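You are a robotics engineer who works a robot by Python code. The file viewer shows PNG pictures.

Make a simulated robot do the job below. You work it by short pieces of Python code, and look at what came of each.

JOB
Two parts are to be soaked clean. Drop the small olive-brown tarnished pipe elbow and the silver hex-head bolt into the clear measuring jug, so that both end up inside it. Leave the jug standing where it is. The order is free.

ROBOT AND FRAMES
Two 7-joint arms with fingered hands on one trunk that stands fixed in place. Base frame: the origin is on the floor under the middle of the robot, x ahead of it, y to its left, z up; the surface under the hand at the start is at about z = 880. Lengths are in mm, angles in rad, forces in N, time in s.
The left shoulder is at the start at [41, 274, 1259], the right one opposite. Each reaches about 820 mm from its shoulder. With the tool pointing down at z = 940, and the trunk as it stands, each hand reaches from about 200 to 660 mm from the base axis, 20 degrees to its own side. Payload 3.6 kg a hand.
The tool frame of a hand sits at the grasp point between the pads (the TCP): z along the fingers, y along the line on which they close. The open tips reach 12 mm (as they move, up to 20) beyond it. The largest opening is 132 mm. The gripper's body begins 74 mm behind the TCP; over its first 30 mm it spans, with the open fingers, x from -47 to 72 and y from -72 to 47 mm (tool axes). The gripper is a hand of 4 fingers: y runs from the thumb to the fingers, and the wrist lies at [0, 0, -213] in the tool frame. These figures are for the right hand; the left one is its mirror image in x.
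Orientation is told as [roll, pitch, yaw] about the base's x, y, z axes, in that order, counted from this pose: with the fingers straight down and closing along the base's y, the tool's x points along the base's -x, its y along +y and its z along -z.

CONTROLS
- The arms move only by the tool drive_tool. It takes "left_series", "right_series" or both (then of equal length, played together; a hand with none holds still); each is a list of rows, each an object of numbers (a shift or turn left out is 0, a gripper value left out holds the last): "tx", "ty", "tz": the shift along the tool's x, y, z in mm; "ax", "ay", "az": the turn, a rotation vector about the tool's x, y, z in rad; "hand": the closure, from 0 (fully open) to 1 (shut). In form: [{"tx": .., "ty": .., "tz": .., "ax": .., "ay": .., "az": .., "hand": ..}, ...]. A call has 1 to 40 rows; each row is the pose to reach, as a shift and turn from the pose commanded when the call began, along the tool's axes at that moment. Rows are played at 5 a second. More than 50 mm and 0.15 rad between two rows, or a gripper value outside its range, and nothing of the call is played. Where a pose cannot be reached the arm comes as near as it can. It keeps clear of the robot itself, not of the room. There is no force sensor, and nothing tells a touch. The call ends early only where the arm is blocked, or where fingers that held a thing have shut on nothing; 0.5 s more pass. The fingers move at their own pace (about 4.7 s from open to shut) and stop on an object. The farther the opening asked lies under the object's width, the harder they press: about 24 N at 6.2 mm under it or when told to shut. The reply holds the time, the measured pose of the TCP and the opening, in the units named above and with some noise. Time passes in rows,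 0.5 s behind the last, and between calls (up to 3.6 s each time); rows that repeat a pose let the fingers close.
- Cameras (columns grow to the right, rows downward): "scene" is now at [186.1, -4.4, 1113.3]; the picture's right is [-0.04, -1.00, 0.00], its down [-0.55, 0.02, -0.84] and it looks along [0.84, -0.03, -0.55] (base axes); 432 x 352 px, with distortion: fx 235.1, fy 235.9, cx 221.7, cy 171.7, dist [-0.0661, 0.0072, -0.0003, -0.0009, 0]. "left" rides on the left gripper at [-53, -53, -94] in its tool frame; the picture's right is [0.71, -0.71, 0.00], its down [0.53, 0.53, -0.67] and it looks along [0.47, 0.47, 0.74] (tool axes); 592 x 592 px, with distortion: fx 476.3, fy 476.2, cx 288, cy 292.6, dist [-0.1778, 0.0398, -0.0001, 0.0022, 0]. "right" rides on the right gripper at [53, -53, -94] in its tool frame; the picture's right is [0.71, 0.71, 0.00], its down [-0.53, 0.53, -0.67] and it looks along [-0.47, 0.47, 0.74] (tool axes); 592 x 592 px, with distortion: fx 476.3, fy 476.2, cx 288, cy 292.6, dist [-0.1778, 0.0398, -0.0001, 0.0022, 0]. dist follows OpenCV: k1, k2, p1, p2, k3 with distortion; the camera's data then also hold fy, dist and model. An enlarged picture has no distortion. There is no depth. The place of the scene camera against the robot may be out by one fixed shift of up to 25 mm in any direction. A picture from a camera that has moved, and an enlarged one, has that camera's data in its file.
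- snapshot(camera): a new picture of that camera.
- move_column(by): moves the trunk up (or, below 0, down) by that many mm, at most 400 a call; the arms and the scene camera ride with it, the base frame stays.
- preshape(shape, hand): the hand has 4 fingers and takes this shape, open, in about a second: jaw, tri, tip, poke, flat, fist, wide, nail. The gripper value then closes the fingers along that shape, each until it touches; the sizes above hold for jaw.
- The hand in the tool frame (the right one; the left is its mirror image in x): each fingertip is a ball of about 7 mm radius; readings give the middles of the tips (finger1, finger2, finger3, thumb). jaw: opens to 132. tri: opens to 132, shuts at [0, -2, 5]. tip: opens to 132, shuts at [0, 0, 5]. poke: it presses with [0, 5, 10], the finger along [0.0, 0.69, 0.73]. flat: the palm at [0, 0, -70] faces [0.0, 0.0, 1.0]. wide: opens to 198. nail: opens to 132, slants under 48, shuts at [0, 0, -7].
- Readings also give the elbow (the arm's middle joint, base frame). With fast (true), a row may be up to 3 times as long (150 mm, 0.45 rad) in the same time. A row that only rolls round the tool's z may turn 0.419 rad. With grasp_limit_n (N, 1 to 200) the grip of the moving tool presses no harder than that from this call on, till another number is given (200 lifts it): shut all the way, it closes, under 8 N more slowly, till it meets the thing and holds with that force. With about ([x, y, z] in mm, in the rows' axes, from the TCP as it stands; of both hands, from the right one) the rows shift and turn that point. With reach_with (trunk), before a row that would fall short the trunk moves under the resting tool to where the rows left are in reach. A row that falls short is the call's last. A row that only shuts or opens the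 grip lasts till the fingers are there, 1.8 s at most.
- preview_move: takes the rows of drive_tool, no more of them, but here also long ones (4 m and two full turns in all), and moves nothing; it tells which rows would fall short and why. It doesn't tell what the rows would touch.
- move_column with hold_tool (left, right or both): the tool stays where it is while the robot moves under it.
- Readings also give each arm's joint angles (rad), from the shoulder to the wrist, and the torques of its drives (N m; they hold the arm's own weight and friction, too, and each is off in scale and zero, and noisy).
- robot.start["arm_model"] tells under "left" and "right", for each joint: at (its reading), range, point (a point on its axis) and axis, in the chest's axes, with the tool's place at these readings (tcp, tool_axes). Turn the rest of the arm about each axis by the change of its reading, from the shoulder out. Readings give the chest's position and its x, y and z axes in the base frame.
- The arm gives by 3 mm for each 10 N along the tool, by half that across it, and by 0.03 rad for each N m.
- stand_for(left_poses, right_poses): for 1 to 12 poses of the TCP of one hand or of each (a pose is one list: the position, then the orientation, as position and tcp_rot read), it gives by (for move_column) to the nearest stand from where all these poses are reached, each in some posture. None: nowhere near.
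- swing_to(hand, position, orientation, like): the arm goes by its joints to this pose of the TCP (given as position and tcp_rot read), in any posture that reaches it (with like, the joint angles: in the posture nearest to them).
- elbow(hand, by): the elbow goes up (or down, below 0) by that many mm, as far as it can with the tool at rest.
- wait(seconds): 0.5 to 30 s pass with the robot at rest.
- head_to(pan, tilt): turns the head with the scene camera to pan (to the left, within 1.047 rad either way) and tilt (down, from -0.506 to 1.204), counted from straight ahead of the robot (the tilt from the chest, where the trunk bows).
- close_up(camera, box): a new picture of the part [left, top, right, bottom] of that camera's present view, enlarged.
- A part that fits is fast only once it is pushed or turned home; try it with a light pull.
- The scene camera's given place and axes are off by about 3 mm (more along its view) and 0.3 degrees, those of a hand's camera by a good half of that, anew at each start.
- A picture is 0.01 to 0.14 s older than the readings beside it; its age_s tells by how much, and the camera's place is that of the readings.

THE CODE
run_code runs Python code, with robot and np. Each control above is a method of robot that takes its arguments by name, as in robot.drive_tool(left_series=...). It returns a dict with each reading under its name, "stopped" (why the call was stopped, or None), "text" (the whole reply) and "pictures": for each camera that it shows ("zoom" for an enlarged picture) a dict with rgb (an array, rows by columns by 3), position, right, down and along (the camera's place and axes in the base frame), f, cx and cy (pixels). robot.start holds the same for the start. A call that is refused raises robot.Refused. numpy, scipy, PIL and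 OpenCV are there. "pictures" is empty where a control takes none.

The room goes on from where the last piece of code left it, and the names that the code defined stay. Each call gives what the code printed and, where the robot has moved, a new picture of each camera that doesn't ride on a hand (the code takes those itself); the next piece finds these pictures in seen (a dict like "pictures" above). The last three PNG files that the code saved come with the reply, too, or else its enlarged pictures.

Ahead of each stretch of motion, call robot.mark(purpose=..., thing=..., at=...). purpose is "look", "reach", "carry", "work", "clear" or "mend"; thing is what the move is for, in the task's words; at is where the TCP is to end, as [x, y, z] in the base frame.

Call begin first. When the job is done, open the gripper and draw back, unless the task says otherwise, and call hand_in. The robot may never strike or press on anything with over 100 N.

Request:
begin()

```text
The code runs in /workdir/runs/start0.
t: 0.0
left_position: [417.3, 43.5, 1246.7]
left_tcp_rot: [0.0, 0.001, 0.0]
left_width: 131.9
left_shape: jaw
left_fingertips: [[-73.3, -0.2, 5.5], [0.3, 72.6, 5.3], [73.1, -0.2, 4.6], [0.2, -73.1, 5.6]]
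left_joint angles: [1.951, 0.628, -1.218, 1.47, -1.143, 1.763, -0.25]
left_joint torques: [14.23, 4.92, 4.69, -1.78, -0.04, -0.1, -0.04]
left_elbow: [321.1, 310.6, 1394.5]
right_position: [411.8, -335.3, 1260.3]
right_tcp_rot: [0.0, 0.001, 0.001]
right_width: 131.7
right_shape: jaw
right_fingertips: [[71.8, -0.9, 4.8], [-0.1, 72.1, 4.6], [-71.7, -0.2, 5.4], [-0.2, -73.0, 5.3]]
right_joint angles: [1.574, 1.325, -0.899, 1.726, -1.21, 2.011, 2.443]
right_joint torques: [12.47, 2.75, 3.59, -0.54, 0.02, 0.08, 0.05]
right_elbow: [223.6, -511.4, 1343.2]
trunk travel left (down, up): [-508.0, 167.0]
chest position: [3.5, -0.5, 1231.4]
chest axes: [[1.0, 0.0, -0.0097], [0.0, 1.0, 0.0], [0.0097, 0.0, 1.0]]
head pan, tilt: [-0.04, 0.579]
at 0 s; pictures: scene
```

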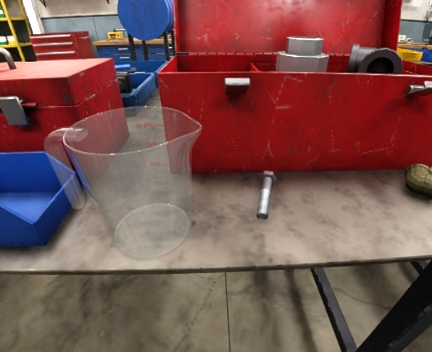

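```python
import numpy as np, cv2
from PIL import Image
print(robot.start.keys())
print(robot.start['arm_model'])
print({k:v for k,v in robot.start['pictures']['scene'].items() if k!='rgb'})
def save(p,name,s=1):
    im=Image.fromarray(np.asarray(p['rgb']).astype(np.uint8))
    if s!=1: im=im.resize((int(im.width*s),int(im.height*s)),Image.LANCZOS)
    im.save(name)
P={}
for c in ['scene','left','right']:
    r=robot.snapshot(camera=c)
    P[c]=r['pictures'][c]
    print({k:v for k,v in P[c].items() if k!='rgb'})
    save(P[c],c+'0.png',2.5 if c=='scene' else 1.5)
```

```text
dict_keys(['stopped', 'text', 't', 'left_position', 'left_tcp_rot', 'left_width', 'left_shape', 'left_fingertips', 'left_joint angles', 'left_joint torques', 'left_elbow', 'right_position', 'right_tcp_rot', 'right_width', 'right_shape', 'right_fingertips', 'right_joint angles', 'right_joint torques', 'right_elbow', 'trunk travel left (down, up)', 'chest position', 'chest axes', 'head pan, tilt', 'pictures', 'arm_model'])
{'left': {'at': [1.95198, 0.62849, -1.21876, 1.46904, -1.14337, 1.76348, -0.24993], 'range': [[-1.15192, 2.96706], [-0.40143, 2.56563], [-2.56563, 2.56563], [0.03491, 2.51327], [-2.86234, 2.86234], [-2.00713, 2.00713], [-3.00197, 3.00197]], 'point': [[18.9, 214.6, 1.5], [37.5, 274.5, 27.9], [119.7, 293.6, 68.3], [316.0, 309.8, 167.2], [363.2, 230.9, 197.2], [410.5, 44.7, 235.2], [411.0, 44.7, 180.2]], 'axis': [[0.0003, -0.9554, -0.2955], [-0.3728, -0.2743, 0.8865], [-0.8782, -0.2042, -0.4325], [0.4533, -0.0665, -0.8889], [-0.2412, 0.9508, -0.1942], [0.9688, 0.2477, 0.0092], [-0.0096, 0.0004, 1.0]], 'slides': [False, False, False, False, False, False, False], 'tcp': [412.5, 44.6, 22.3], 'tool_axes': [[-1.0, -0.0003, -0.0096], [-0.0003, 1.0, -0.0004], [0.0096, -0.0004, -1.0]]}, 'right':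 {'at': [1.57446, 1.32453, -0.89884, 1.72683, -1.20916, 2.01097, 2.44346], 'range': [[-1.15192, 2.96706], [-0.40143, 2.56563], [-2.56563, 2.56563], [0.03491, 2.51327], [-2.86234, 2.86234], [-2.00713, 2.00713], [-3.00197, 3.00197]], 'point': [[18.9, -214.5, 1.5], [39.0, -276.6, 20.8], [87.6, -353.0, 44.7], [220.4, -514.4, 114.2], [291.6, -471.4, 163.5], [404.6, -335.7, 248.1], [405.2, -335.7, 193.1]], 'axis': [[-0.0003, -0.9553, 0.2956], [0.0045, -0.2956, -0.9553], [0.5193, -0.8157, 0.2548], [-0.5354, -0.0782, 0.841], [0.5773, 0.693, 0.432], [-0.7661, 0.6427, -0.0073], [0.0097, 0.0002, -1.0]], 'slides': [False, False, False, False, False, False, False], 'tcp': [406.7, -335.7, 35.2], 'tool_axes': [[-1.0, 0.0, -0.0097], [0.0, 1.0, 0.0002], [0.0097, 0.0002, -1.0]]}}
{'position': array([ 186.1,   -4.4, 1113.3]), 'right': array([-0.0394, -0.9992,  0.    ]), 'down': array([-0.5474,  0.0216, -0.8366]), 'along': array([ 0.836 , -0.0329, -0.5478]), 'f': 235.1, 'cx': 221.7, 'cy': 171.7, 'fy': 235.9, 'dist': array([-0.0661,  0.0072, -0.0003, -0.0009,  0.    ]), 'model': 'radial', 'age_s': 0.033}
{'position': array([ 186.1,   -4.4, 1113.3]), 'right': array([-0.0394, -0.9992,  0.    ]), 'down': array([-0.5474,  0.0216, -0.8366]), 'along': array([ 0.836 , -0.0329, -0.5478]), 'f': 235.1, 'cx': 221.7, 'cy': 171.7, 'fy': 235.9, 'dist': array([-0.0661,  0.0072, -0.0003, -0.0009,  0.    ]), 'model': 'radial', 'age_s': 0.033}
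{'position': array([ 470.8,   -9.5, 1341.7]), 'right': array([-7.078e-01, -7.064e-01,  2.000e-04]), 'down': array([-0.5252,  0.5265,  0.6685]), 'along': array([-0.4724,  0.4731, -0.7437]), 'f': 476.3, 'cx': 288.0, 'cy': 292.6, 'fy': 476.2, 'dist': array([-1.778e-01,  3.980e-02, -1.000e-04,  2.200e-03,  0.000e+00]), 'model': 'radial', 'age_s': 0.037}
{'position': array([ 357.8, -389. , 1353.5]), 'right': array([-0.7069,  0.7073,  0.0013]), 'down': array([0.526 , 0.5243, 0.6697]), 'along': array([ 0.473 ,  0.474 , -0.7427]), 'f': 476.3, 'cx': 288.0, 'cy': 292.6, 'fy': 476.2, 'dist': array([-1.778e-01,  3.980e-02, -1.000e-04,  2.200e-03,  0.000e+00]), 'model': 'radial', 'age_s': 0.027}
at 0 s; pictures: scene0.png, left0.png, right0.png
```

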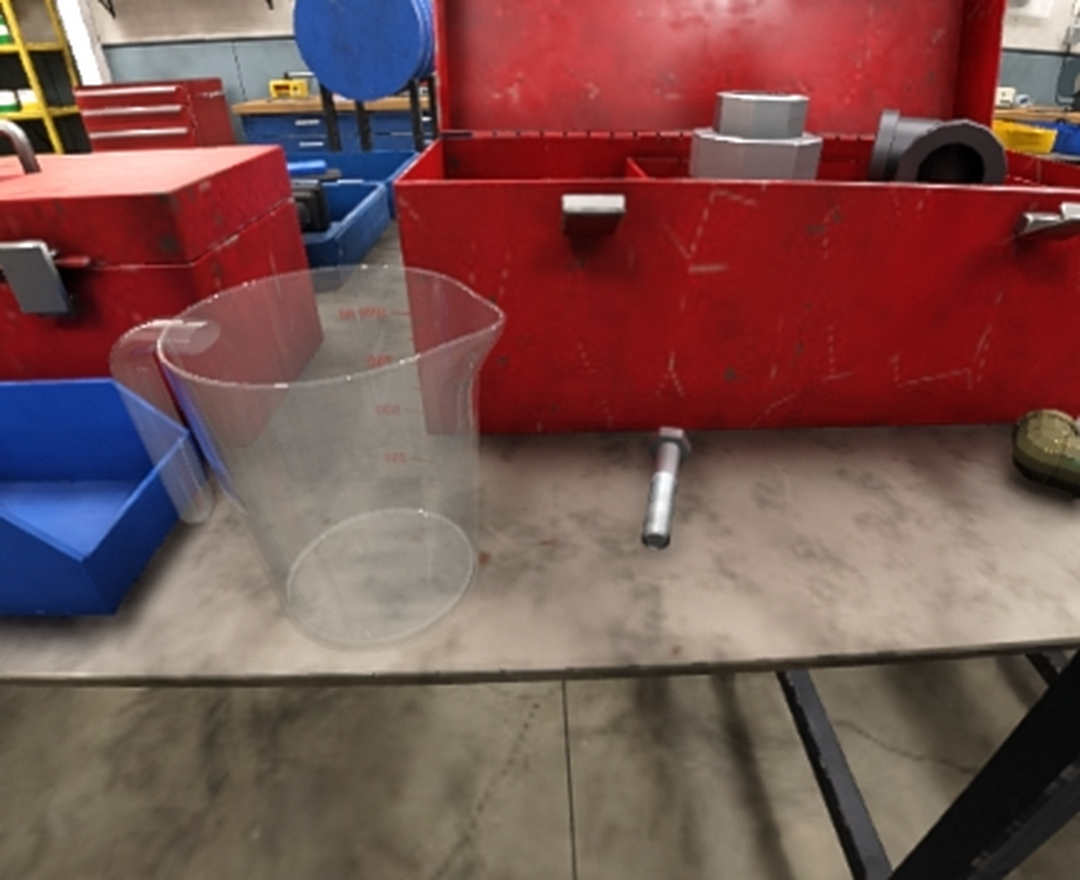

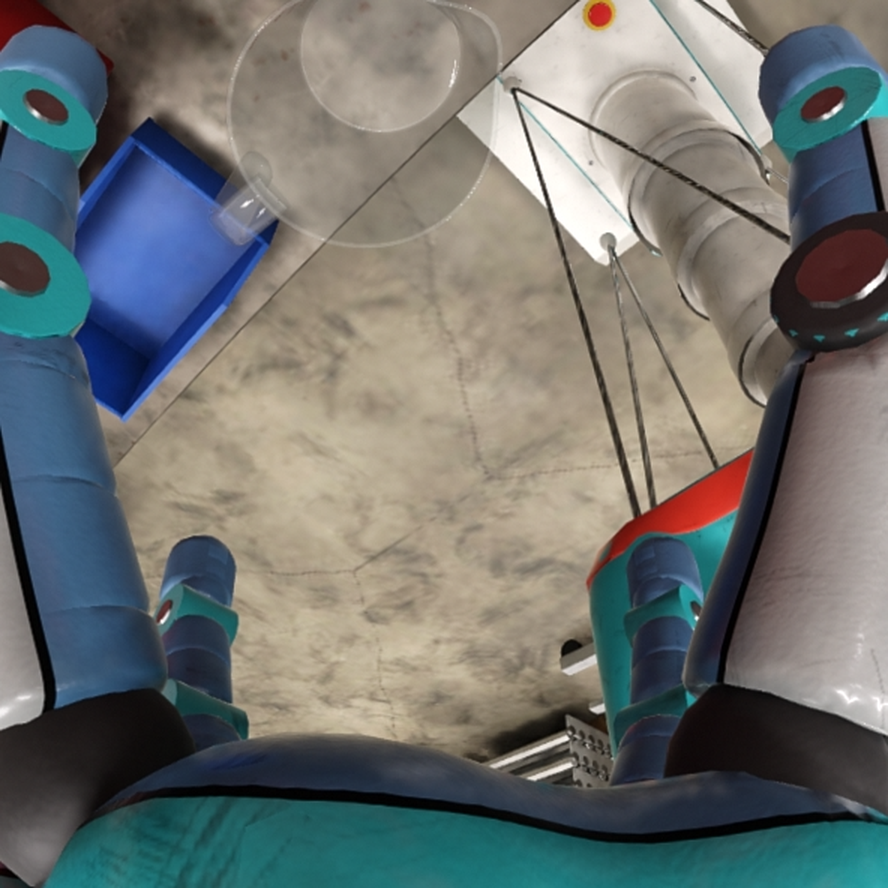

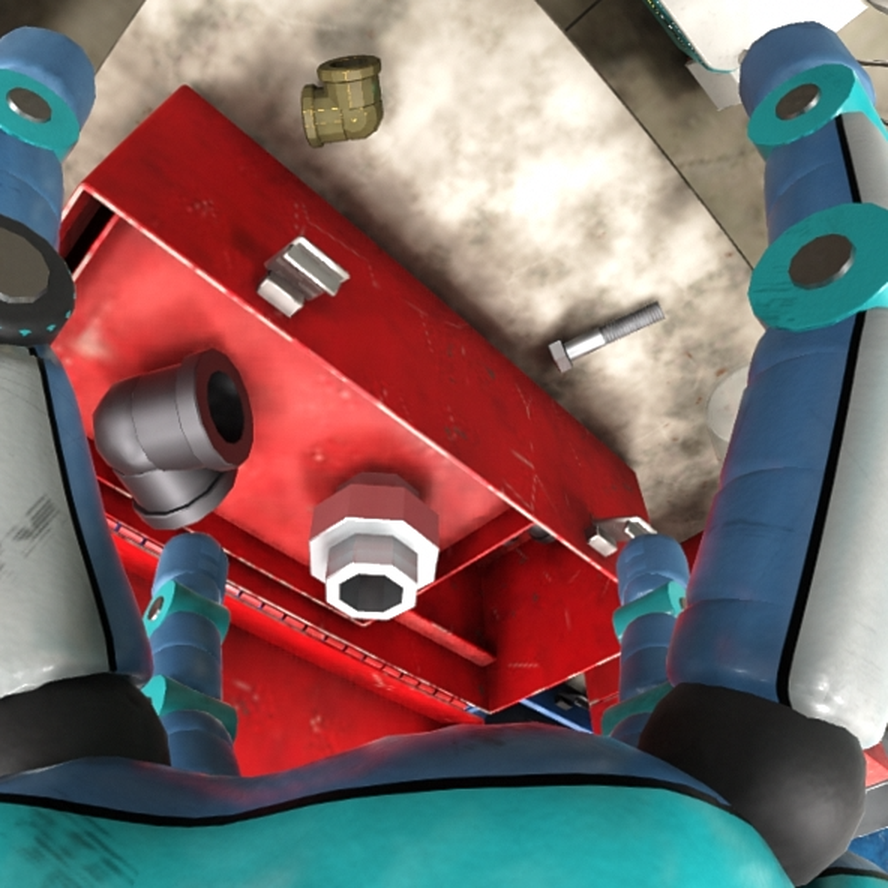

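```python
def ray(p,u,v):
    fx=p['f']; fy=p.get('fy',fx)
    K=np.array([[fx,0,p['cx']],[0,fy,p['cy']],[0,0,1.]])
    d=np.array(p.get('dist',np.zeros(5)),float)
    xy=cv2.undistortPointsIter(np.array([[[u,v]]],float),K,d,None,None,(cv2.TERM_CRITERIA_COUNT|cv2.TERM_CRITERIA_EPS,100,1e-9))[0,0]
    r=xy[0]*np.array(p['right'])+xy[1]*np.array(p['down'])+np.array(p['along'])
    return np.array(p['position'],float), r/np.linalg.norm(r)
def onz(p,u,v,z):
    o,r=ray(p,u,v); return o+r*(z-o[2])/r[2]
def proj(p,X):
    X=np.atleast_2d(np.array(X,float))-np.array(p['position'])
    c=np.stack([X@np.array(p['right']),X@np.array(p['down']),X@np.array(p['along'])],1)
    fx=p['f']; fy=p.get('fy',fx)
    K=np.array([[fx,0,p['cx']],[0,fy,p['cy']],[0,0,1.]])
    d=np.array(p.get('dist',np.zeros(5)),float)
    return cv2.projectPoints(c,np.zeros(3),np.zeros(3),K,d)[0][:,0]
def tri(*obs):
    A=np.zeros((3,3));b=np.zeros(3);rs=[]
    for p,u,v in obs:
        o,r=ray(p,u,v);M=np.eye(3)-np.outer(r,r);A+=M;b+=M@o;rs.append((o,M))
    X=np.linalg.solve(A,b)
    return X,[np.linalg.norm(M@(X-o)) for o,M in rs]
np.set_printoptions(precision=3,suppress=True,linewidth=160)
def zoom(c,box,name):
    r=robot.close_up(camera=c,box=box); p=r['pictures']['zoom']; save(p,name)
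    print(name,p['rgb'].shape,{k:v for k,v in p.items() if k!='rgb'})
    return p
Ze=zoom('right',[180,20,280,120],'ze.png')
Zb=zoom('right',[350,170,460,280],'zb.png')
Zbs=zoom('scene',[226,156,306,236],'zbs.png')
```

```text
ze.png (592, 592, 3) {'position': array([ 357.8, -389. , 1353.5]), 'right': array([-0.707,  0.707,  0.001]), 'down': array([0.526, 0.524, 0.67 ]), 'along': array([ 0.473,  0.474, -0.743]), 'f': 2414.5, 'cx': 613.1, 'cy': 1488.3, 'age_s': 0.027}
zb.png (592, 592, 3) {'position': array([ 357.8, -389. , 1353.5]), 'right': array([-0.707,  0.707,  0.001]), 'down': array([0.526, 0.524, 0.67 ]), 'along': array([ 0.473,  0.474, -0.743]), 'f': 2436.9, 'cx': -317.7, 'cy': 652.9, 'age_s': 0.027}
zbs.png (349, 432, 3) {'position': array([ 186.1,   -4.4, 1113.3]), 'right': array([-0.039, -0.999,  0.   ]), 'down': array([-0.547,  0.022, -0.837]), 'along': array([ 0.836, -0.033, -0.548]), 'f': 1016.6, 'cx': 21.7, 'cy': 68.3, 'age_s': 0.033}
at 0 s; pictures: ze.png, zb.png, zbs.png
```

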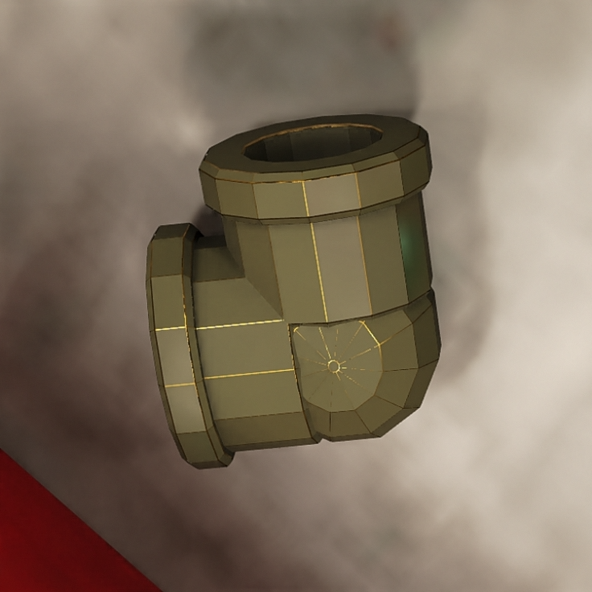

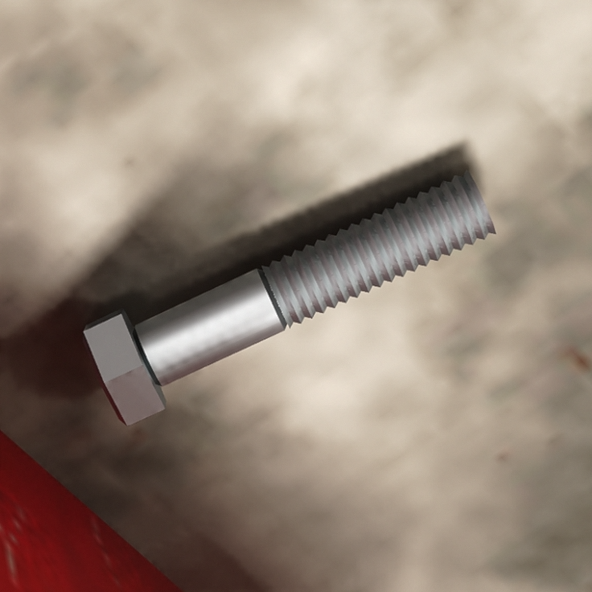

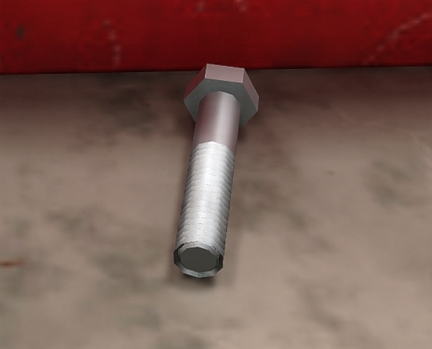

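```python
S=P['scene'];L=P['left'];R=P['right']
print('bolt tip',onz(Zb,482,202,887),onz(Zbs,198,260,887),tri((Zb,482,202),(Zbs,198,260)))
print('bolt head under',onz(Zb,146,356,890),onz(Zbs,220,104,890),tri((Zb,146,356),(Zbs,220,104)))
print('bolt head top',onz(Zb,105,374,890))
print('dia', onz(Zb,260,268,888)-onz(Zb,286,330,888))
print('elbow pole',onz(Ze,334,366,915), 'ends',onz(Ze,313,143,898),onz(Ze,165,350,898))
print('elbow flange',onz(Ze,200,175,898),onz(Ze,431,145,898))
# toolbox
print('box bottom R corner',onz(R,185/1.5,85/1.5,880),'box bottom L',onz(R,636/1.5,473/1.5,880),onz(S,428/2.5,434/2.5,880),onz(S,1000/2.5,424/2.5,880))
print('edge',onz(R,540/1.5,0,880),onz(R,750/1.5,268/1.5,880),onz(L,120/1.5,462/1.5,880),onz(L,575/1.5,0,880),onz(S,0,678/2.5,880),onz(S,540/2.5,672/2.5,880),onz(S,1070/2.5,640/2.5,880))
Zj=zoom('left',[140,0,350,210],'zj.png')
Zjs=zoom('scene',[30,90,230,270],'zjs.png')
Zt=zoom('right',[330,290,470,430],'zt.png')
```

```text
bolt tip [435.19 -60.96 887.  ] [418.939 -69.224 887.   ] (array([429.928, -66.584, 884.995]), [np.float64(7.622865864231676), np.float64(7.622865864231664)])
bolt head under [512.144 -82.618 890.   ] [499.123 -92.24  890.   ] (array([506.819, -89.542, 890.953]), [np.float64(6.5379327211325595), np.float64(6.537932721132718)])
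bolt head top [522.    -85.318 890.   ]
dia [ -5.775 -17.991   0.   ]
elbow pole [ 486.845 -327.211  915.   ] ends [ 467.098 -350.649  898.   ] [ 511.063 -347.886  898.   ]
elbow flange [ 484.447 -361.103  898.   ] [ 453.228 -336.334  898.   ]
box bottom R corner [ 554.262 -418.557  880.   ] box bottom L [553.859  80.577 880.   ] [539.501  72.349 880.   ] [ 535.84  -359.823  880.   ]
edge [ 361.675 -292.837  880.   ] [364.31  -39.379 880.   ] [362.823 509.929 880.   ] [363.72  -20.909 880.   ] [344.061 244.124 880.   ] [344.633  -4.284 880.   ] [ 345.006 -262.886  880.   ]
zj.png (592, 592, 3) {'position': array([ 470.8,   -9.5, 1341.7]), 'right': array([-0.708, -0.706,  0.   ]), 'down': array([-0.525,  0.526,  0.668]), 'along': array([-0.472,  0.473, -0.744]), 'f': 1182.6, 'cx': 416.4, 'cy': 798.5, 'age_s': 0.037}
zjs.png (349, 432, 3) {'position': array([ 186.1,   -4.4, 1113.3]), 'right': array([-0.039, -0.999,  0.   ]), 'down': array([-0.547,  0.022, -0.837]), 'along': array([ 0.836, -0.033, -0.548]), 'f': 433.9, 'cx': 395.0, 'cy': 158.0, 'age_s': 0.033}
zt.png (592, 592, 3) {'position': array([ 357.8, -389. , 1353.5]), 'right': array([-0.707,  0.707,  0.001]), 'down': array([0.526, 0.524, 0.67 ]), 'along': array([ 0.473,  0.474, -0.743]), 'f': 1915.0, 'cx': -169.1, 'cy': 13.4, 'age_s': 0.027}
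at 0 s; pictures: zj.png, zjs.png, zt.png
```

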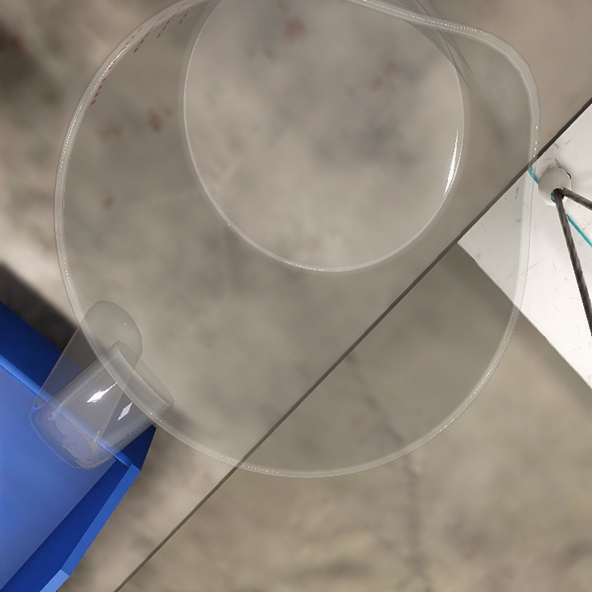

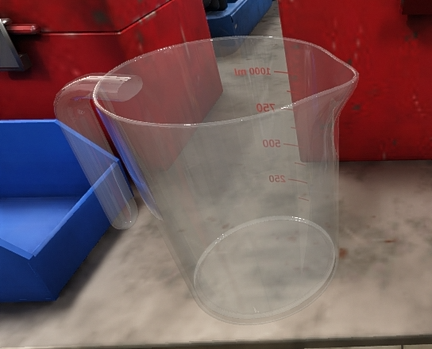

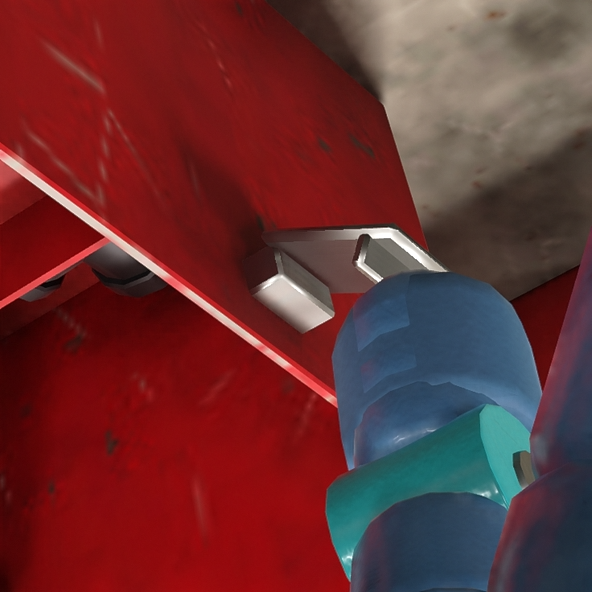

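```python
from scipy.optimize import least_squares
def sh(p,d):
    q=dict(p); q['position']=np.array(p['position'])+d; return q
def res(d):
    r=[]
    r+=list((onz(sh(Zbs,d),198,260,887.5)-onz(Zb,482,202,887.5))[:2])
    r+=list((onz(sh(Zbs,d),220,104,891)-onz(Zb,146,356,891))[:2])
    r+=list((onz(sh(S,d),428/2.5,434/2.5,880)-onz(Zt,384,103,880))[:2])
    r+=[onz(sh(S,d),540/2.5,671/2.5,880)[0]-363.5]
    return r
o=least_squares(res,np.zeros(3));dS=o.x;print(dS,o.fun)
S2=sh(S,dS);Zjs2=sh(Zjs,dS)
def circ(pts):
    pts=np.array(pts)[:,:2]
    A=np.c_[2*pts,np.ones(len(pts))];s=np.linalg.lstsq(A,(pts**2).sum(1),rcond=None)[0]
    r=np.sqrt(s[2]+s[0]**2+s[1]**2);return s[:2],r,np.linalg.norm(pts-s[:2],axis=1)-r
print('bottom',circ([onz(Zj,u,v,883) for u,v in [(184,100),(200,182),(250,246),(330,271),(400,250),(450,190),(464,120),(200,30)]]))
for z in [1010,1020,1030,1040,1050]:
    print(z,circ([onz(Zj,u,v,z) for u,v in [(55,200),(72,305),(140,410),(240,467),(320,477),(420,448),(495,368),(75,110),(130,35)]])[:2],
      circ([onz(Zjs2,u,v,z) for u,v in [(93,97),(110,116),(170,126),(240,119),(110,72),(160,48),(240,36),(290,39)]])[:2])
print('spout',tri((Zj,520,52),(Zjs2,358,74)))
# box top
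for z in [1010,1020,1030,1040,1050]:
    print(z,onz(R,85/1.5,185/1.5,z),onz(Zt,330,398,z),onz(S2,397/2.5,181/2.5,z),onz(S2,1000/2.5,186/2.5,z))
Zl=zoom('right',[160,145,245,230],'zl.png')
Zls=zoom('scene',[200,60,280,120],'zls.png')
Zes=zoom('scene',[312,70,432,210],'zes.png')
```

```text
[20.73   7.174 -4.337] [-0.415  0.647  0.56   0.313  0.438 -0.96  -0.583]
bottom (array([422.427,  84.016]), np.float64(48.259506146174004), array([-0.354, -0.018,  0.552, -0.319, -0.17 ,  0.085,  0.09 ,  0.129]))
1010 (array([420.054,  87.966]), np.float64(62.6162592900161)) (array([457.288,  96.975]), np.float64(67.53259025321054))
1020 (array([421.584,  85.028]), np.float64(60.72852159661661)) (array([431.98 ,  87.456]), np.float64(60.708561488414084))
1030 (array([423.114,  82.09 ]), np.float64(58.84078390322039)) (array([406.671,  77.938]), np.float64(53.88453272361678))
1040 (array([424.644,  79.151]), np.float64(56.953046209822595)) (array([381.363,  68.419]), np.float64(47.06050395881991))
1050 (array([426.174,  76.213]), np.float64(55.06530851642446)) (array([356.055,  58.9  ]), np.float64(40.23647519402401))
spout (array([ 415.442,   12.704, 1023.774]), [np.float64(0.6911903047414821), np.float64(0.6911903047414848)])
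1010 [ 578.43  -422.121 1010.   ] [ 580.675   42.529 1010.   ] [ 769.536  122.128 1010.   ] [ 766.164 -448.872 1010.   ]
1020 [ 572.007 -421.157 1020.   ] [ 574.187   29.967 1020.   ] [ 712.676  110.067 1020.   ] [ 709.644 -403.234 1020.   ]
1030 [ 565.584 -420.193 1030.   ] [ 567.698   17.404 1030.   ] [ 655.815   98.007 1030.   ] [ 653.125 -357.596 1030.   ]
1040 [ 559.161 -419.229 1040.   ] [ 561.21     4.841 1040.   ] [ 598.955   85.946 1040.   ] [ 596.605 -311.958 1040.   ]
1050 [ 552.738 -418.264 1050.   ] [ 554.722   -7.722 1050.   ] [ 542.095   73.886 1050.   ] [ 540.086 -266.32  1050.   ]
zl.png (592, 592, 3) {'position': array([ 357.8, -389. , 1353.5]), 'right': array([-0.707,  0.707,  0.001]), 'down': array([0.526, 0.524, 0.67 ]), 'along': array([ 0.473,  0.474, -0.743]), 'f': 3149.3, 'cx': 876.3, 'cy': 1008.2, 'age_s': 0.027}
zls.png (349, 432, 3) {'position': array([ 186.1,   -4.4, 1113.3]), 'right': array([-0.039, -0.999,  0.   ]), 'down': array([-0.547,  0.022, -0.837]), 'along': array([ 0.836, -0.033, -0.548]), 'f': 1247.0, 'cx': 116.2, 'cy': 612.6, 'age_s': 0.033}
zes.png (349, 432, 3) {'position': array([ 186.1,   -4.4, 1113.3]), 'right': array([-0.039, -0.999,  0.   ]), 'down': array([-0.547,  0.022, -0.837]), 'along': array([ 0.836, -0.033, -0.548]), 'f': 550.6, 'cx': -150.4, 'cy': 254.3, 'age_s': 0.033}
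at 0 s; pictures: zl.png, zls.png, zes.png
```

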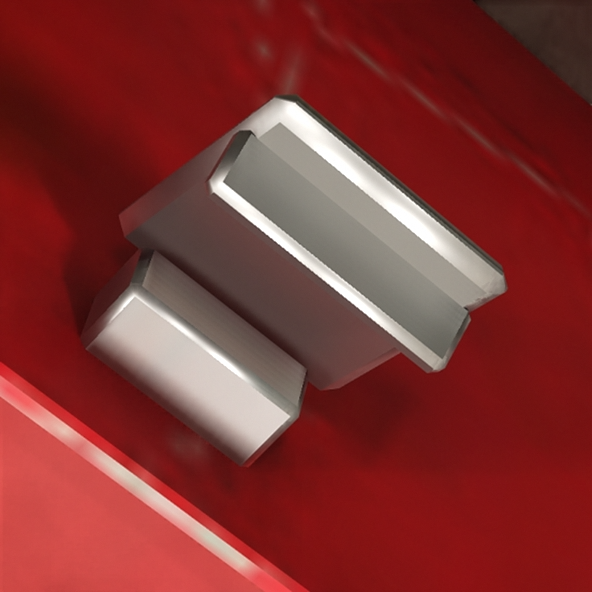

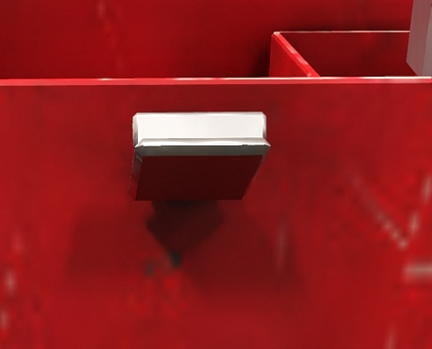

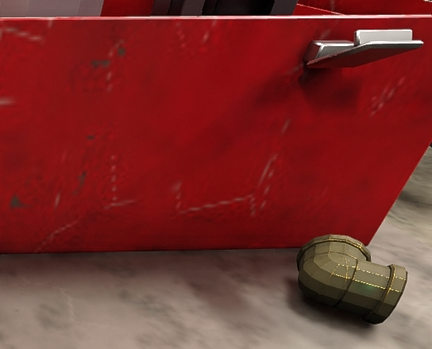

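```python
Zes2=sh(Zes,dS);Zls2=sh(Zls,dS)
print('latch tip R',tri((Zl,283,97),(Zes2,423,43)))
print('latch tip L',tri((Zl,506,285),(Zes2,371,44)))
print('latch tab top R',tri((Zl,212,187),(Zes2,412,30)))
print('latch tab top L',tri((Zl,436,370),(Zes2,357,30)))
def onx(p,u,v,x):
    o,r=ray(p,u,v); return o+r*(x-o[0])/r[0]
print('left latch',onx(Zls2,134,148,505),onx(Zls2,270,148,505))
print('elbow pole',tri((Ze,334,366),(Zes2,343,258)))
for z in [895,898,901]:
    print(z,'flangeA',onz(Ze,200,185,z),onz(Ze,431,155,z),'flangeB',onz(Ze,173,225,z),onz(Ze,208,467,z))
    print('   sphere',onz(Ze,440,345,z),onz(Ze,375,439,z),onz(Ze,420,405,z))
print('pole',[onz(Ze,334,366,z) for z in [914,917,920]])
print('lid hinge',tri((R,487/1.5,714/1.5),(S2,440/2.5,133/2.5)))
```

```text
latch tip R (array([ 510.524, -325.183, 1039.945]), [np.float64(0.8254316488163669), np.float64(0.8254316488163271)])
latch tip L (array([ 510.016, -294.422, 1040.211]), [np.float64(0.12304241869814797), np.float64(0.12304241869835353)])
latch tab top R (array([ 521.232, -325.51 , 1044.871]), [np.float64(0.34564248049169943), np.float64(0.3456424804915085)])
latch tab top L (array([ 521.695, -294.179, 1044.896]), [np.float64(0.5267294140996952), np.float64(0.5267294140998424)])
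left latch [ 505.     -13.064 1041.231] [ 505.     -44.521 1040.95 ]
elbow pole (array([ 488.344, -326.382,  912.694]), [np.float64(0.9160916834988997), np.float64(0.9160916834989761)])
895 flangeA [ 486.506 -359.948  895.   ] [ 454.994 -334.96   895.   ] flangeB [ 494.779 -359.327  895.   ] [ 522.718 -329.326  895.   ]
   sphere [ 476.593 -313.285  895.   ] [ 497.105 -310.77   895.   ] [ 486.804 -308.927  895.   ]
898 flangeA [ 485.663 -360.138  898.   ] [ 454.358 -335.314  898.   ] flangeB [ 493.883 -359.522  898.   ] [ 521.639 -329.717  898.   ]
   sphere [ 475.815 -313.78   898.   ] [ 496.194 -311.282  898.   ] [ 485.96  -309.451  898.   ]
901 flangeA [ 484.821 -360.328  901.   ] [ 453.722 -335.667  901.   ] flangeB [ 492.987 -359.716  901.   ] [ 520.56  -330.107  901.   ]
   sphere [ 475.038 -314.276  901.   ] [ 495.282 -311.794  901.   ] [ 485.116 -309.975  901.   ]
pole [array([ 487.139, -327.071,  914.   ]), array([ 486.256, -327.493,  917.   ]), array([ 485.373, -327.916,  920.   ])]
lid hinge (array([ 753.952,   77.757, 1050.985]), [np.float64(0.32662275869024926), np.float64(0.3266227586901915)])
at 0 s; pictures: none, as the robot has not moved
```

```python
from scipy.spatial.transform import Rotation as Rot, Slerp
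from scipy.interpolate import PchipInterpolator
R0=np.diag([-1.,1,-1])
def rpy2R(r): return Rot.from_euler('xyz',r).as_matrix()@R0
def R2rpy(M): return Rot.from_matrix(M@R0).as_euler('xyz')
def ori(yaw,lean=0,ldir=180):
    # wrist leans by 'lean' deg toward the heading ldir
    a=np.radians(ldir); ax=np.array([-np.sin(a),np.cos(a),0])
    return Rot.from_rotvec(ax*np.radians(lean)).as_matrix()@Rot.from_euler('z',np.radians(yaw)).as_matrix()@R0
def row(p0,M0,p,M,h=None):
    t=M0.T@(np.array(p)-p0); a=Rot.from_matrix(M0.T@M).as_rotvec()
    d=dict(tx=float(t[0]),ty=float(t[1]),tz=float(t[2]),ax=float(a[0]),ay=float(a[1]),az=float(a[2]))
    if h is not None: d['hand']=float(h)
    return d
r=robot.snapshot(camera='scene'); print(r.keys()); print(r['text'])
cmd={h:(np.array(robot.start[h+'_position'],float),rpy2R(robot.start[h+'_tcp_rot'])) for h in ['left','right']}
def prev(hand,poses):
    p0,M0=cmd[hand]
    r=robot.preview_move(**{hand+'_series':[row(p0,M0,p,M) for p,M in poses]}); print(r['text'])
Mb=ori(-60.6,8,205); gb=np.array([478,-73,897.])
print(Mb[:,2])
prev('left',[(gb-190*Mb[:,2],Mb),(gb,Mb),(gb-170*Mb[:,2],Mb),([422,84,1065],ori(-60.6)),([422,84,975],ori(-60.6)),([422,84,1080],ori(-60.6)),([380,300,1180],ori(-30))])
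Me=ori(47.5,18,190); ge=np.array([489,-336,908.])
prev('right',[(ge-170*Me[:,2],Me),(ge,Me),(ge-170*Me[:,2],Me),([422,84,1075],ori(47.5)),([422,84,985],ori(47.5))])
```

```text
dict_keys(['stopped', 'text', 'taken', 'pictures'])
taken
[ 0.126  0.059 -0.99 ]
every row is in reach
left fingertips at the last pose, as now bent (base frame): [[442.0, 265.0, 1177.0], [415.0, 364.0, 1177.0], [315.0, 338.0, 1177.0], [342.0, 238.0, 1177.0]]
right hand would fall short: row 4, 5 (row 4: the arm would meet the other arm; short by 153.0 mm and 0.105 rad; another posture of the arm reaches the last pose; with reach_with the robot looks for a place from which the rows are in reach)
right fingertips at the last pose, as now bent (base frame): [[372.0, 31.0, 982.0], [368.0, 132.0, 982.0], [470.0, 137.0, 982.0], [475.0, 34.0, 982.0]]
at 0 s; pictures: scene
```

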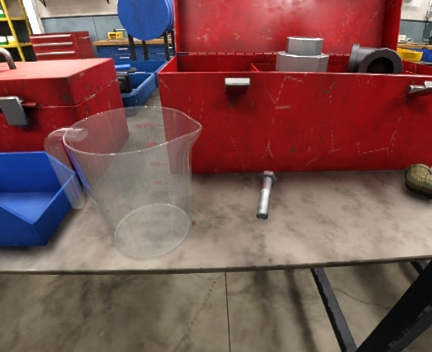

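```python
from scipy.interpolate import CubicSpline
grip={'left':0.,'right':0.}
def show(r,hand):
    print('t',r.get('t'),'stopped',r['stopped'])
    for k in ['position','tcp_rot','width','fingertips','joint angles','joint torques','elbow']: print(' ',k,r[hand+'_'+k])
    M=rpy2R(r[hand+'_tcp_rot']); print('  tips base\n',np.array(r[hand+'_position'])+np.array(r[hand+'_fingertips'])@M.T)
    print('  cmd',cmd[hand][0],R2rpy(cmd[hand][1]),'chest',r['chest position'])
def plan(hand,way,n,h=None,hrows=None,h_from=0):
    p0,M0=cmd[hand]
    ps=np.array([p0]+[np.array(w[0],float) for w in way]); Ms=Rot.from_matrix(np.array([M0]+[w[1] for w in way]))
    s=np.r_[0,np.cumsum(np.linalg.norm(np.diff(ps,axis=0),axis=1))]; s/=s[-1]
    f=PchipInterpolator(s,ps); g=Slerp(s,Ms)
    # trapezoid-like speed profile
    k=min(3,max(1,n//3)); v=np.ones(n)
    for i in range(k): v[i]=v[-1-i]=(i+0.7)/(k+0.7)
    u=np.clip(np.cumsum(v)/v.sum(),0,1)
    out=[]
    for i,x in enumerate(u):
        hh=None if h is None else grip[hand]+(h-grip[hand])*np.clip((i+1-h_from)/(hrows or n),0,1)
        out.append((f(x),g(x).as_matrix(),hh))
    return out
def play(hand,pl,**kw):
    p0,M0=cmd[hand]
    r=robot.drive_tool(**{hand+'_series':[row(p0,M0,*q) for q in pl]},**kw)
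    cmd[hand]=(np.array(pl[-1][0],float),pl[-1][1])
    for q in pl:
        if q[2] is not None: grip[hand]=q[2]
    show(r,hand)
    if r['stopped']: print(r['text'])
    return r
hov=np.array([456,-84,968.])
pl=plan('left',[([432,-72,1110],ori(-55,7,205)),(hov,Mb)],17,h=0.64,hrows=14)
for q in pl: print(q[0],q[2])
robot.mark(purpose='reach',thing='silver hex-head bolt',at=[478,-73,899])
r=play('left',pl)
print(r['pictures'].keys())
L1=robot.snapshot(camera='left')['pictures']['left'];save(L1,'l1.png',1.5)
S1=robot.snapshot(camera='scene')['pictures']['scene'];save(S1,'s1.png',2.5)
R1=robot.snapshot(camera='right')['pictures']['right'];save(R1,'r1.png',1.5)
```

```text
[ 417.464   39.264 1243.838] 0.045714285714285714
[ 417.919   29.106 1236.755] 0.09142857142857143
[ 418.801   13.445 1225.136] 0.13714285714285715
[ 420.299   -6.786 1208.507] 0.18285714285714286
[ 422.091  -25.172 1191.112] 0.2285714285714286
[ 424.137  -41.254 1173.004] 0.2742857142857143
[ 426.393  -54.569 1154.236] 0.32
[ 428.816  -64.655 1134.863] 0.3657142857142857
[ 431.364  -71.052 1114.938] 0.4114285714285715
[ 434.132  -74.461 1094.342] 0.4571428571428572
[ 437.393  -77.403 1072.73 ] 0.5028571428571429
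[ 441.095  -79.908 1050.166] 0.5485714285714286
[ 445.174  -81.891 1026.734] 0.5942857142857143
[ 449.563  -83.264 1002.516] 0.64
[452.924 -83.833 984.395] 0.64
[455.095 -83.986 972.809] 0.64
[456. -84. 968.] 0.64
t 4.5 stopped None
  position [454.7, -83.5, 971.9]
  tcp_rot [0.14, -0.015, -1.058]
  width 48.1
  fingertips [[-29.7, -0.2, 5.4], [0.2, 30.2, 4.7], [30.0, 0.4, 4.8], [0.1, -30.6, 4.7]]
  joint angles [1.639, 0.07, -1.497, 1.129, -1.623, 1.384, -1.239]
  joint torques [15.19, 5.6, 4.65, -0.24, -0.07, 0.0, 0.0]
  elbow [337.0, 173.4, 1240.1]
  tips base
 [[ 469.793 -109.175  966.971]
 [ 481.235  -68.338  971.457]
 [ 440.947  -56.9    966.753]
 [ 428.885  -98.074  962.975]]
  cmd [456. -84. 968.] [ 0.139 -0.011 -1.058] chest [3.6, -0.5, 1231.4]
dict_keys([])
at 4 s; pictures: scene, l1.png, s1.png, r1.png
```

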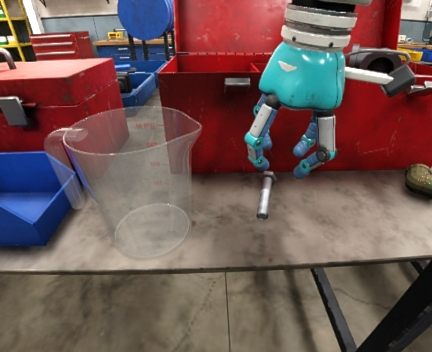

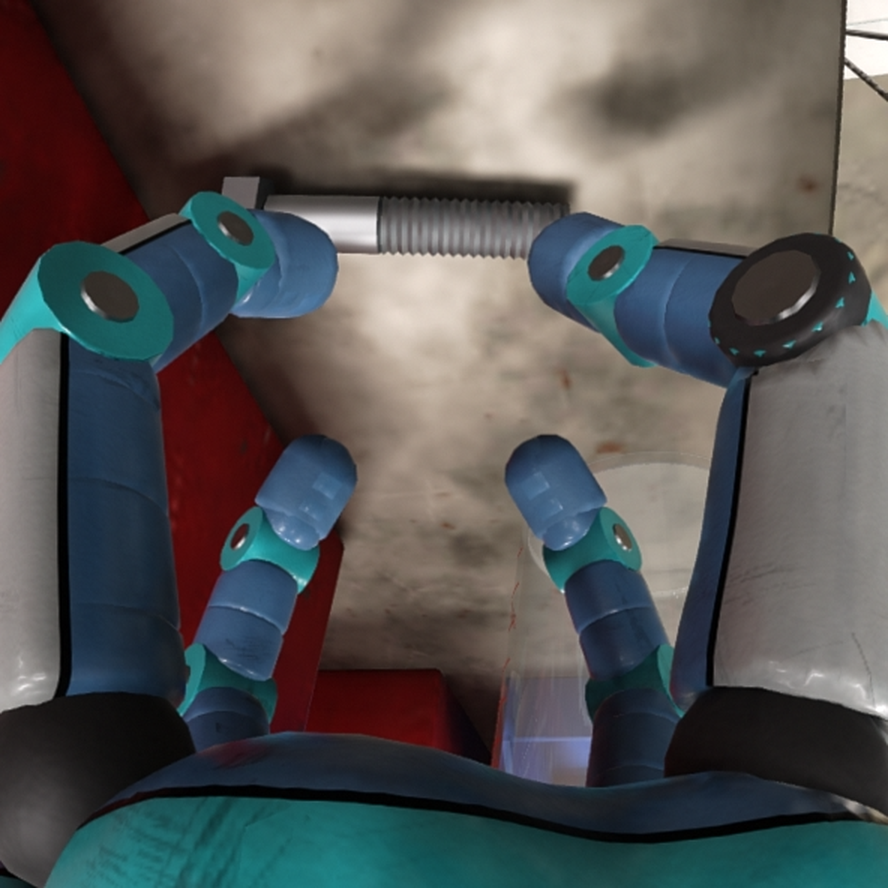

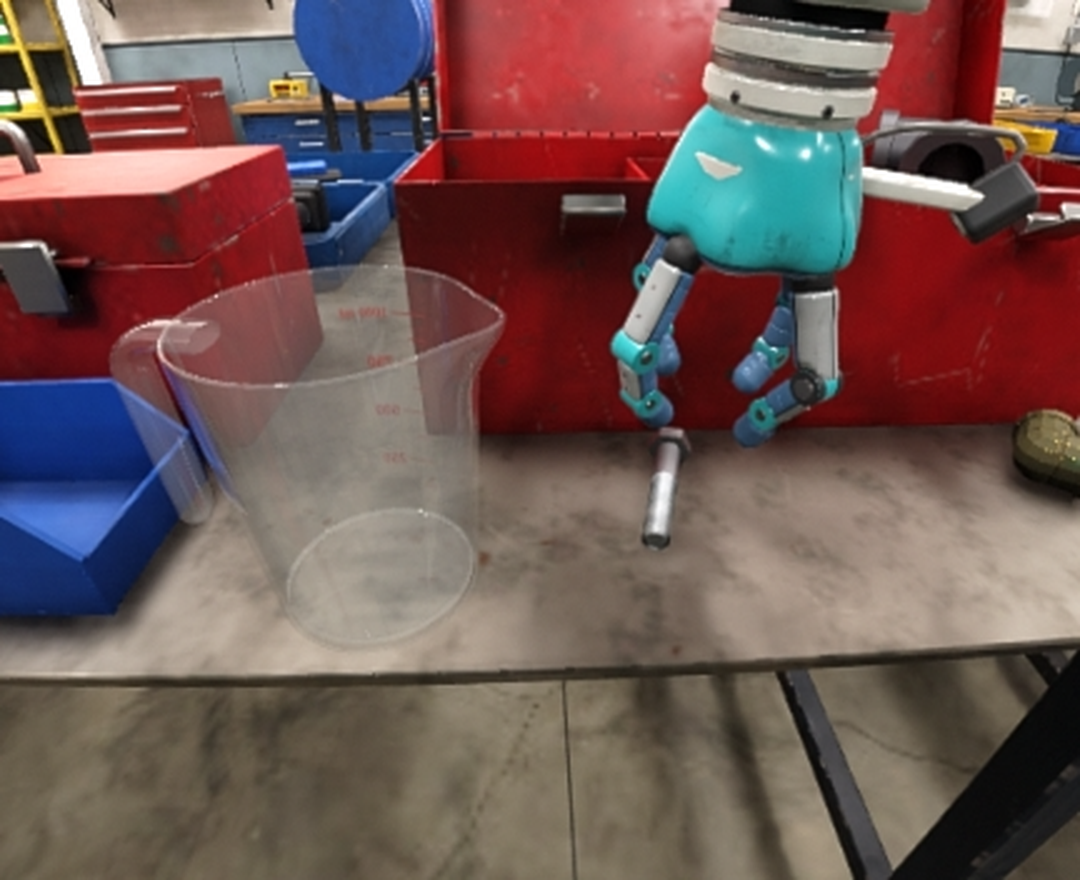

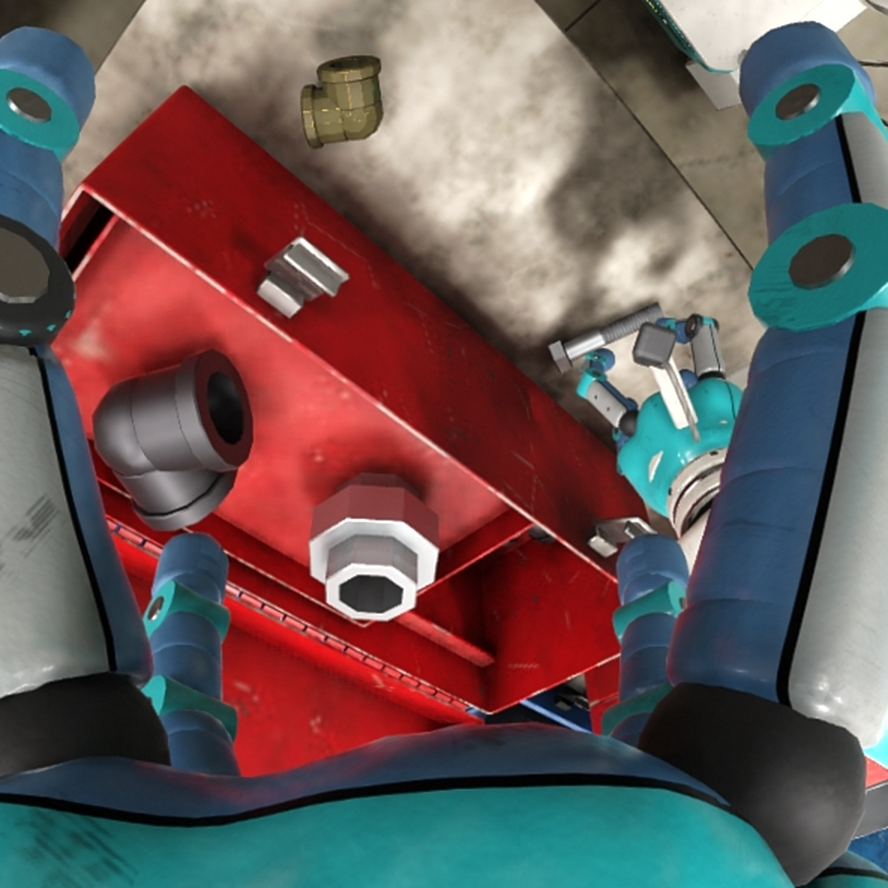

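```python
def tcp_from_cam(p,hand):
    if hand=='left':
        C=np.array([[0.7071,-0.7071,0],[0.5255,0.5255,-0.669],[0.473,0.473,0.743]]).T; off=np.array([-53.4,-53.4,-94.])
    else:
        C=np.array([[0.7071,0.7071,0],[-0.5255,0.5255,-0.669],[-0.473,0.473,0.743]]).T; off=np.array([53.4,-53.4,-94.])
    W=np.array([p['right'],p['down'],p['along']]).T; M=W@C.T
    return np.array(p['position'])-M@off, R2rpy(M)
for i in range(3): print(tcp_from_cam(robot.snapshot(camera='left')['pictures']['left'],'left'))
print(tcp_from_cam(L,'left'),tcp_from_cam(R,'right'),tcp_from_cam(R1,'right'))
Z1=zoom('left',[130,30,400,300],'z1.png')
Z1s=zoom('scene',[225,90,355,230],'z1s.png')
print('edge',onz(L1,843/1.5,10/1.5,880),onz(L1,831/1.5,220/1.5,880),'box',onz(L1,20/1.5,0,880),onz(L1,343/1.5,541/1.5,880))
print('jug bottom',[onz(L1,u/1.5,v/1.5,880) for u,v in [(600,457),(650,451),(705,460),(524,530)]])
```

```text
(array([455.171, -84.181, 970.226]), array([ 0.139, -0.017, -1.059]))
(array([455.171, -84.181, 970.226]), array([ 0.139, -0.017, -1.059]))
(array([455.171, -84.181, 970.226]), array([ 0.139, -0.017, -1.059]))
(array([ 417.494,   43.881, 1247.669]), array([-0.001, -0.   , -0.001])) (array([ 411.172, -335.496, 1259.581]), array([ 0.001,  0.   , -0.   ])) (array([ 411.272, -335.484, 1259.136]), array([ 0.002,  0.001, -0.   ]))
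z1.png (592, 592, 3) {'position': array([ 423.1, -161.7, 1056.8]), 'right': array([-0.956,  0.272, -0.111]), 'down': array([0.109, 0.679, 0.726]), 'along': array([ 0.273,  0.682, -0.678]), 'f': 963.2, 'cx': 349.2, 'cy': 576.5, 'age_s': 0.028}
z1s.png (349, 432, 3) {'position': array([ 186.2,   -4.4, 1113.3]), 'right': array([-0.039, -0.999,  0.   ]), 'down': array([-0.547,  0.022, -0.837]), 'along': array([ 0.836, -0.033, -0.548]), 'f': 572.1, 'cx': 44.5, 'cy': 204.1, 'age_s': 0.023}
edge [ 362.46  -105.808  880.   ] [362.468 -50.11  880.   ] box [ 554.869 -158.993  880.   ] [551.99   73.707 880.   ]
jug bottom [array([435.651,  35.18 , 880.   ]), array([417.66 ,  34.768, 880.   ]), array([398.266,  42.766, 880.   ]), array([471.133,  75.46 , 880.   ])]
at 4 s; pictures: z1.png, z1s.png
```

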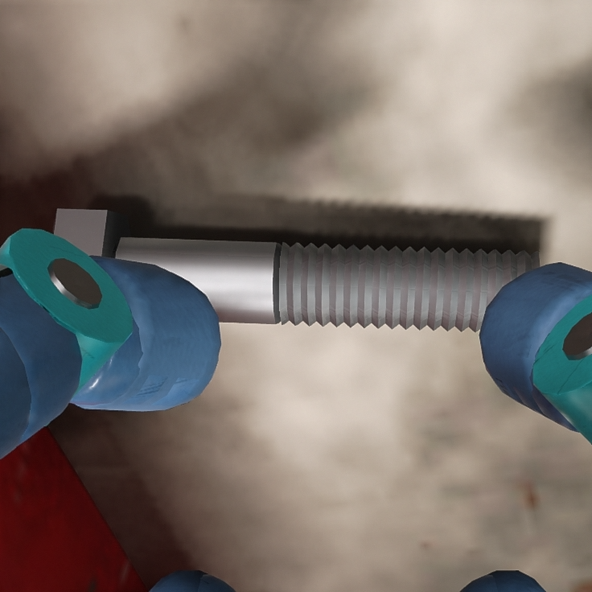

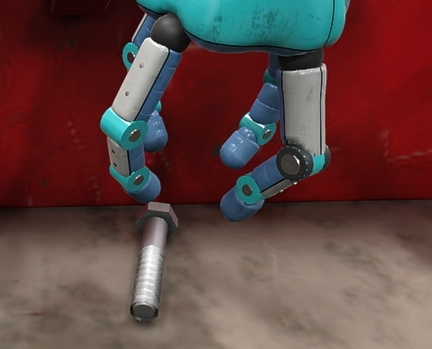

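```python
print('thread start',tri((Z1,278,283),(Zb,273,299)),onz(Z1,278,283,889.5))
print('axis',onz(Z1,470,290,888),onz(Z1,220,281,890), 'tip',onz(Z1,543,292,887))
o,a=ray(Z1,278,242);o,b=ray(Z1,278,324);print('dia',np.arccos(a@b)*np.linalg.norm(onz(Z1,278,283,889.5)-o))
print('stain',tri((Z1,530,495),(Zb,578,359)), tri((Z1,530,495),(sh(Zbs,dS),8,263)))
print('box corner',tri((L1,343/1.5,541/1.5),(Zt,384,103)))
# check scene shift against fingertips
p,rr=tcp_from_cam(L1,'left');M=rpy2R(rr)
tips=p+np.array([[-30,0,5],[0,30.4,5],[30,0,5],[0,-30.4,5]])@M.T
print(proj(sh(Z1s,dS),tips)); print(proj(L1,tips)*1.5)
```

```text
thread start (array([480.171, -78.481, 894.748]), [np.float64(0.7610978104302786), np.float64(0.7610978104302868)]) [481.265 -76.272 889.5  ]
axis [445.443 -66.103 888.   ] [492.216 -79.38  890.   ] tip [432.008 -62.172 887.   ]
dia 15.278146172229796
stain (array([442.796,  -6.556, 883.186]), [np.float64(0.8306475816467731), np.float64(0.8306475816467934)]) (array([443.318,  -2.734, 879.046]), [np.float64(0.9514012337075526), np.float64(0.951401233707512)])
box corner (array([557.178,  85.604, 872.115]), [np.float64(1.277056119790942), np.float64(1.2770561197911086)])
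[[238.112 153.131]
 [157.508 138.386]
 [150.457 185.784]
 [240.423 203.369]]
[[296.536 273.605]
 [321.685 469.044]
 [541.196 468.047]
 [569.929 271.743]]
at 4 s; pictures: none, as the robot has not moved
```

```python
cmd['left']=(np.array([455.5,-84,969.3]),cmd['left'][1])
Mb2=ori(-60.8,6,205); gb=np.array([477.5,-75.3,895.5])
pl=plan('left',[([470,-78.5,928],Mb2),(gb,Mb2)],8)
r=play('left',pl)
L2=robot.snapshot(camera='left')['pictures']['left'];save(L2,'l2.png',1.5);print(tcp_from_cam(L2,'left'))
Z2s=zoom('scene',[226,150,310,234],'z2s.png')
Z2r=zoom('right',[340,170,520,390],'z2r.png')
```

```text
t 6.5 stopped None
  position [477.6, -73.0, 896.0]
  tcp_rot [0.107, -0.004, -1.057]
  width 48.1
  fingertips [[-29.7, -0.2, 5.4], [0.2, 30.2, 4.7], [30.0, 0.4, 4.8], [0.1, -30.6, 4.7]]
  joint angles [1.506, -0.021, -1.559, 0.89, -1.649, 1.285, -1.4]
  joint torques [15.07, 3.7, 3.56, -0.36, -0.09, -0.08, -0.04]
  elbow [327.3, 160.3, 1192.6]
  tips base
 [[492.537 -98.698 890.728]
 [504.092 -57.826 894.551]
 [463.658 -46.443 891.15 ]
 [451.507 -87.647 888.059]]
  cmd [477.5 -75.3 895.5] [ 0.104 -0.008 -1.062] chest [3.6, -0.5, 1231.4]
(array([477.148, -75.272, 894.882]), array([ 0.106, -0.008, -1.058]))
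z2s.png (349, 432, 3) {'position': array([ 186.2,   -4.4, 1113.3]), 'right': array([-0.039, -0.999,  0.   ]), 'down': array([-0.547,  0.022, -0.837]), 'along': array([ 0.836, -0.033, -0.548]), 'f': 967.4, 'cx': 22.6, 'cy': 89.8, 'age_s': 0.029}
z2r.png (592, 592, 3) {'position': array([ 358. , -389. , 1353.1]), 'right': array([-0.707,  0.707,  0.002]), 'down': array([0.527, 0.524, 0.669]), 'along': array([ 0.472,  0.474, -0.743]), 'f': 1215.9, 'cx': -82.8, 'cy': 330.6, 'age_s': 0.024}
at 7 s; pictures: scene, l2.png, z2s.png, z2r.png
```

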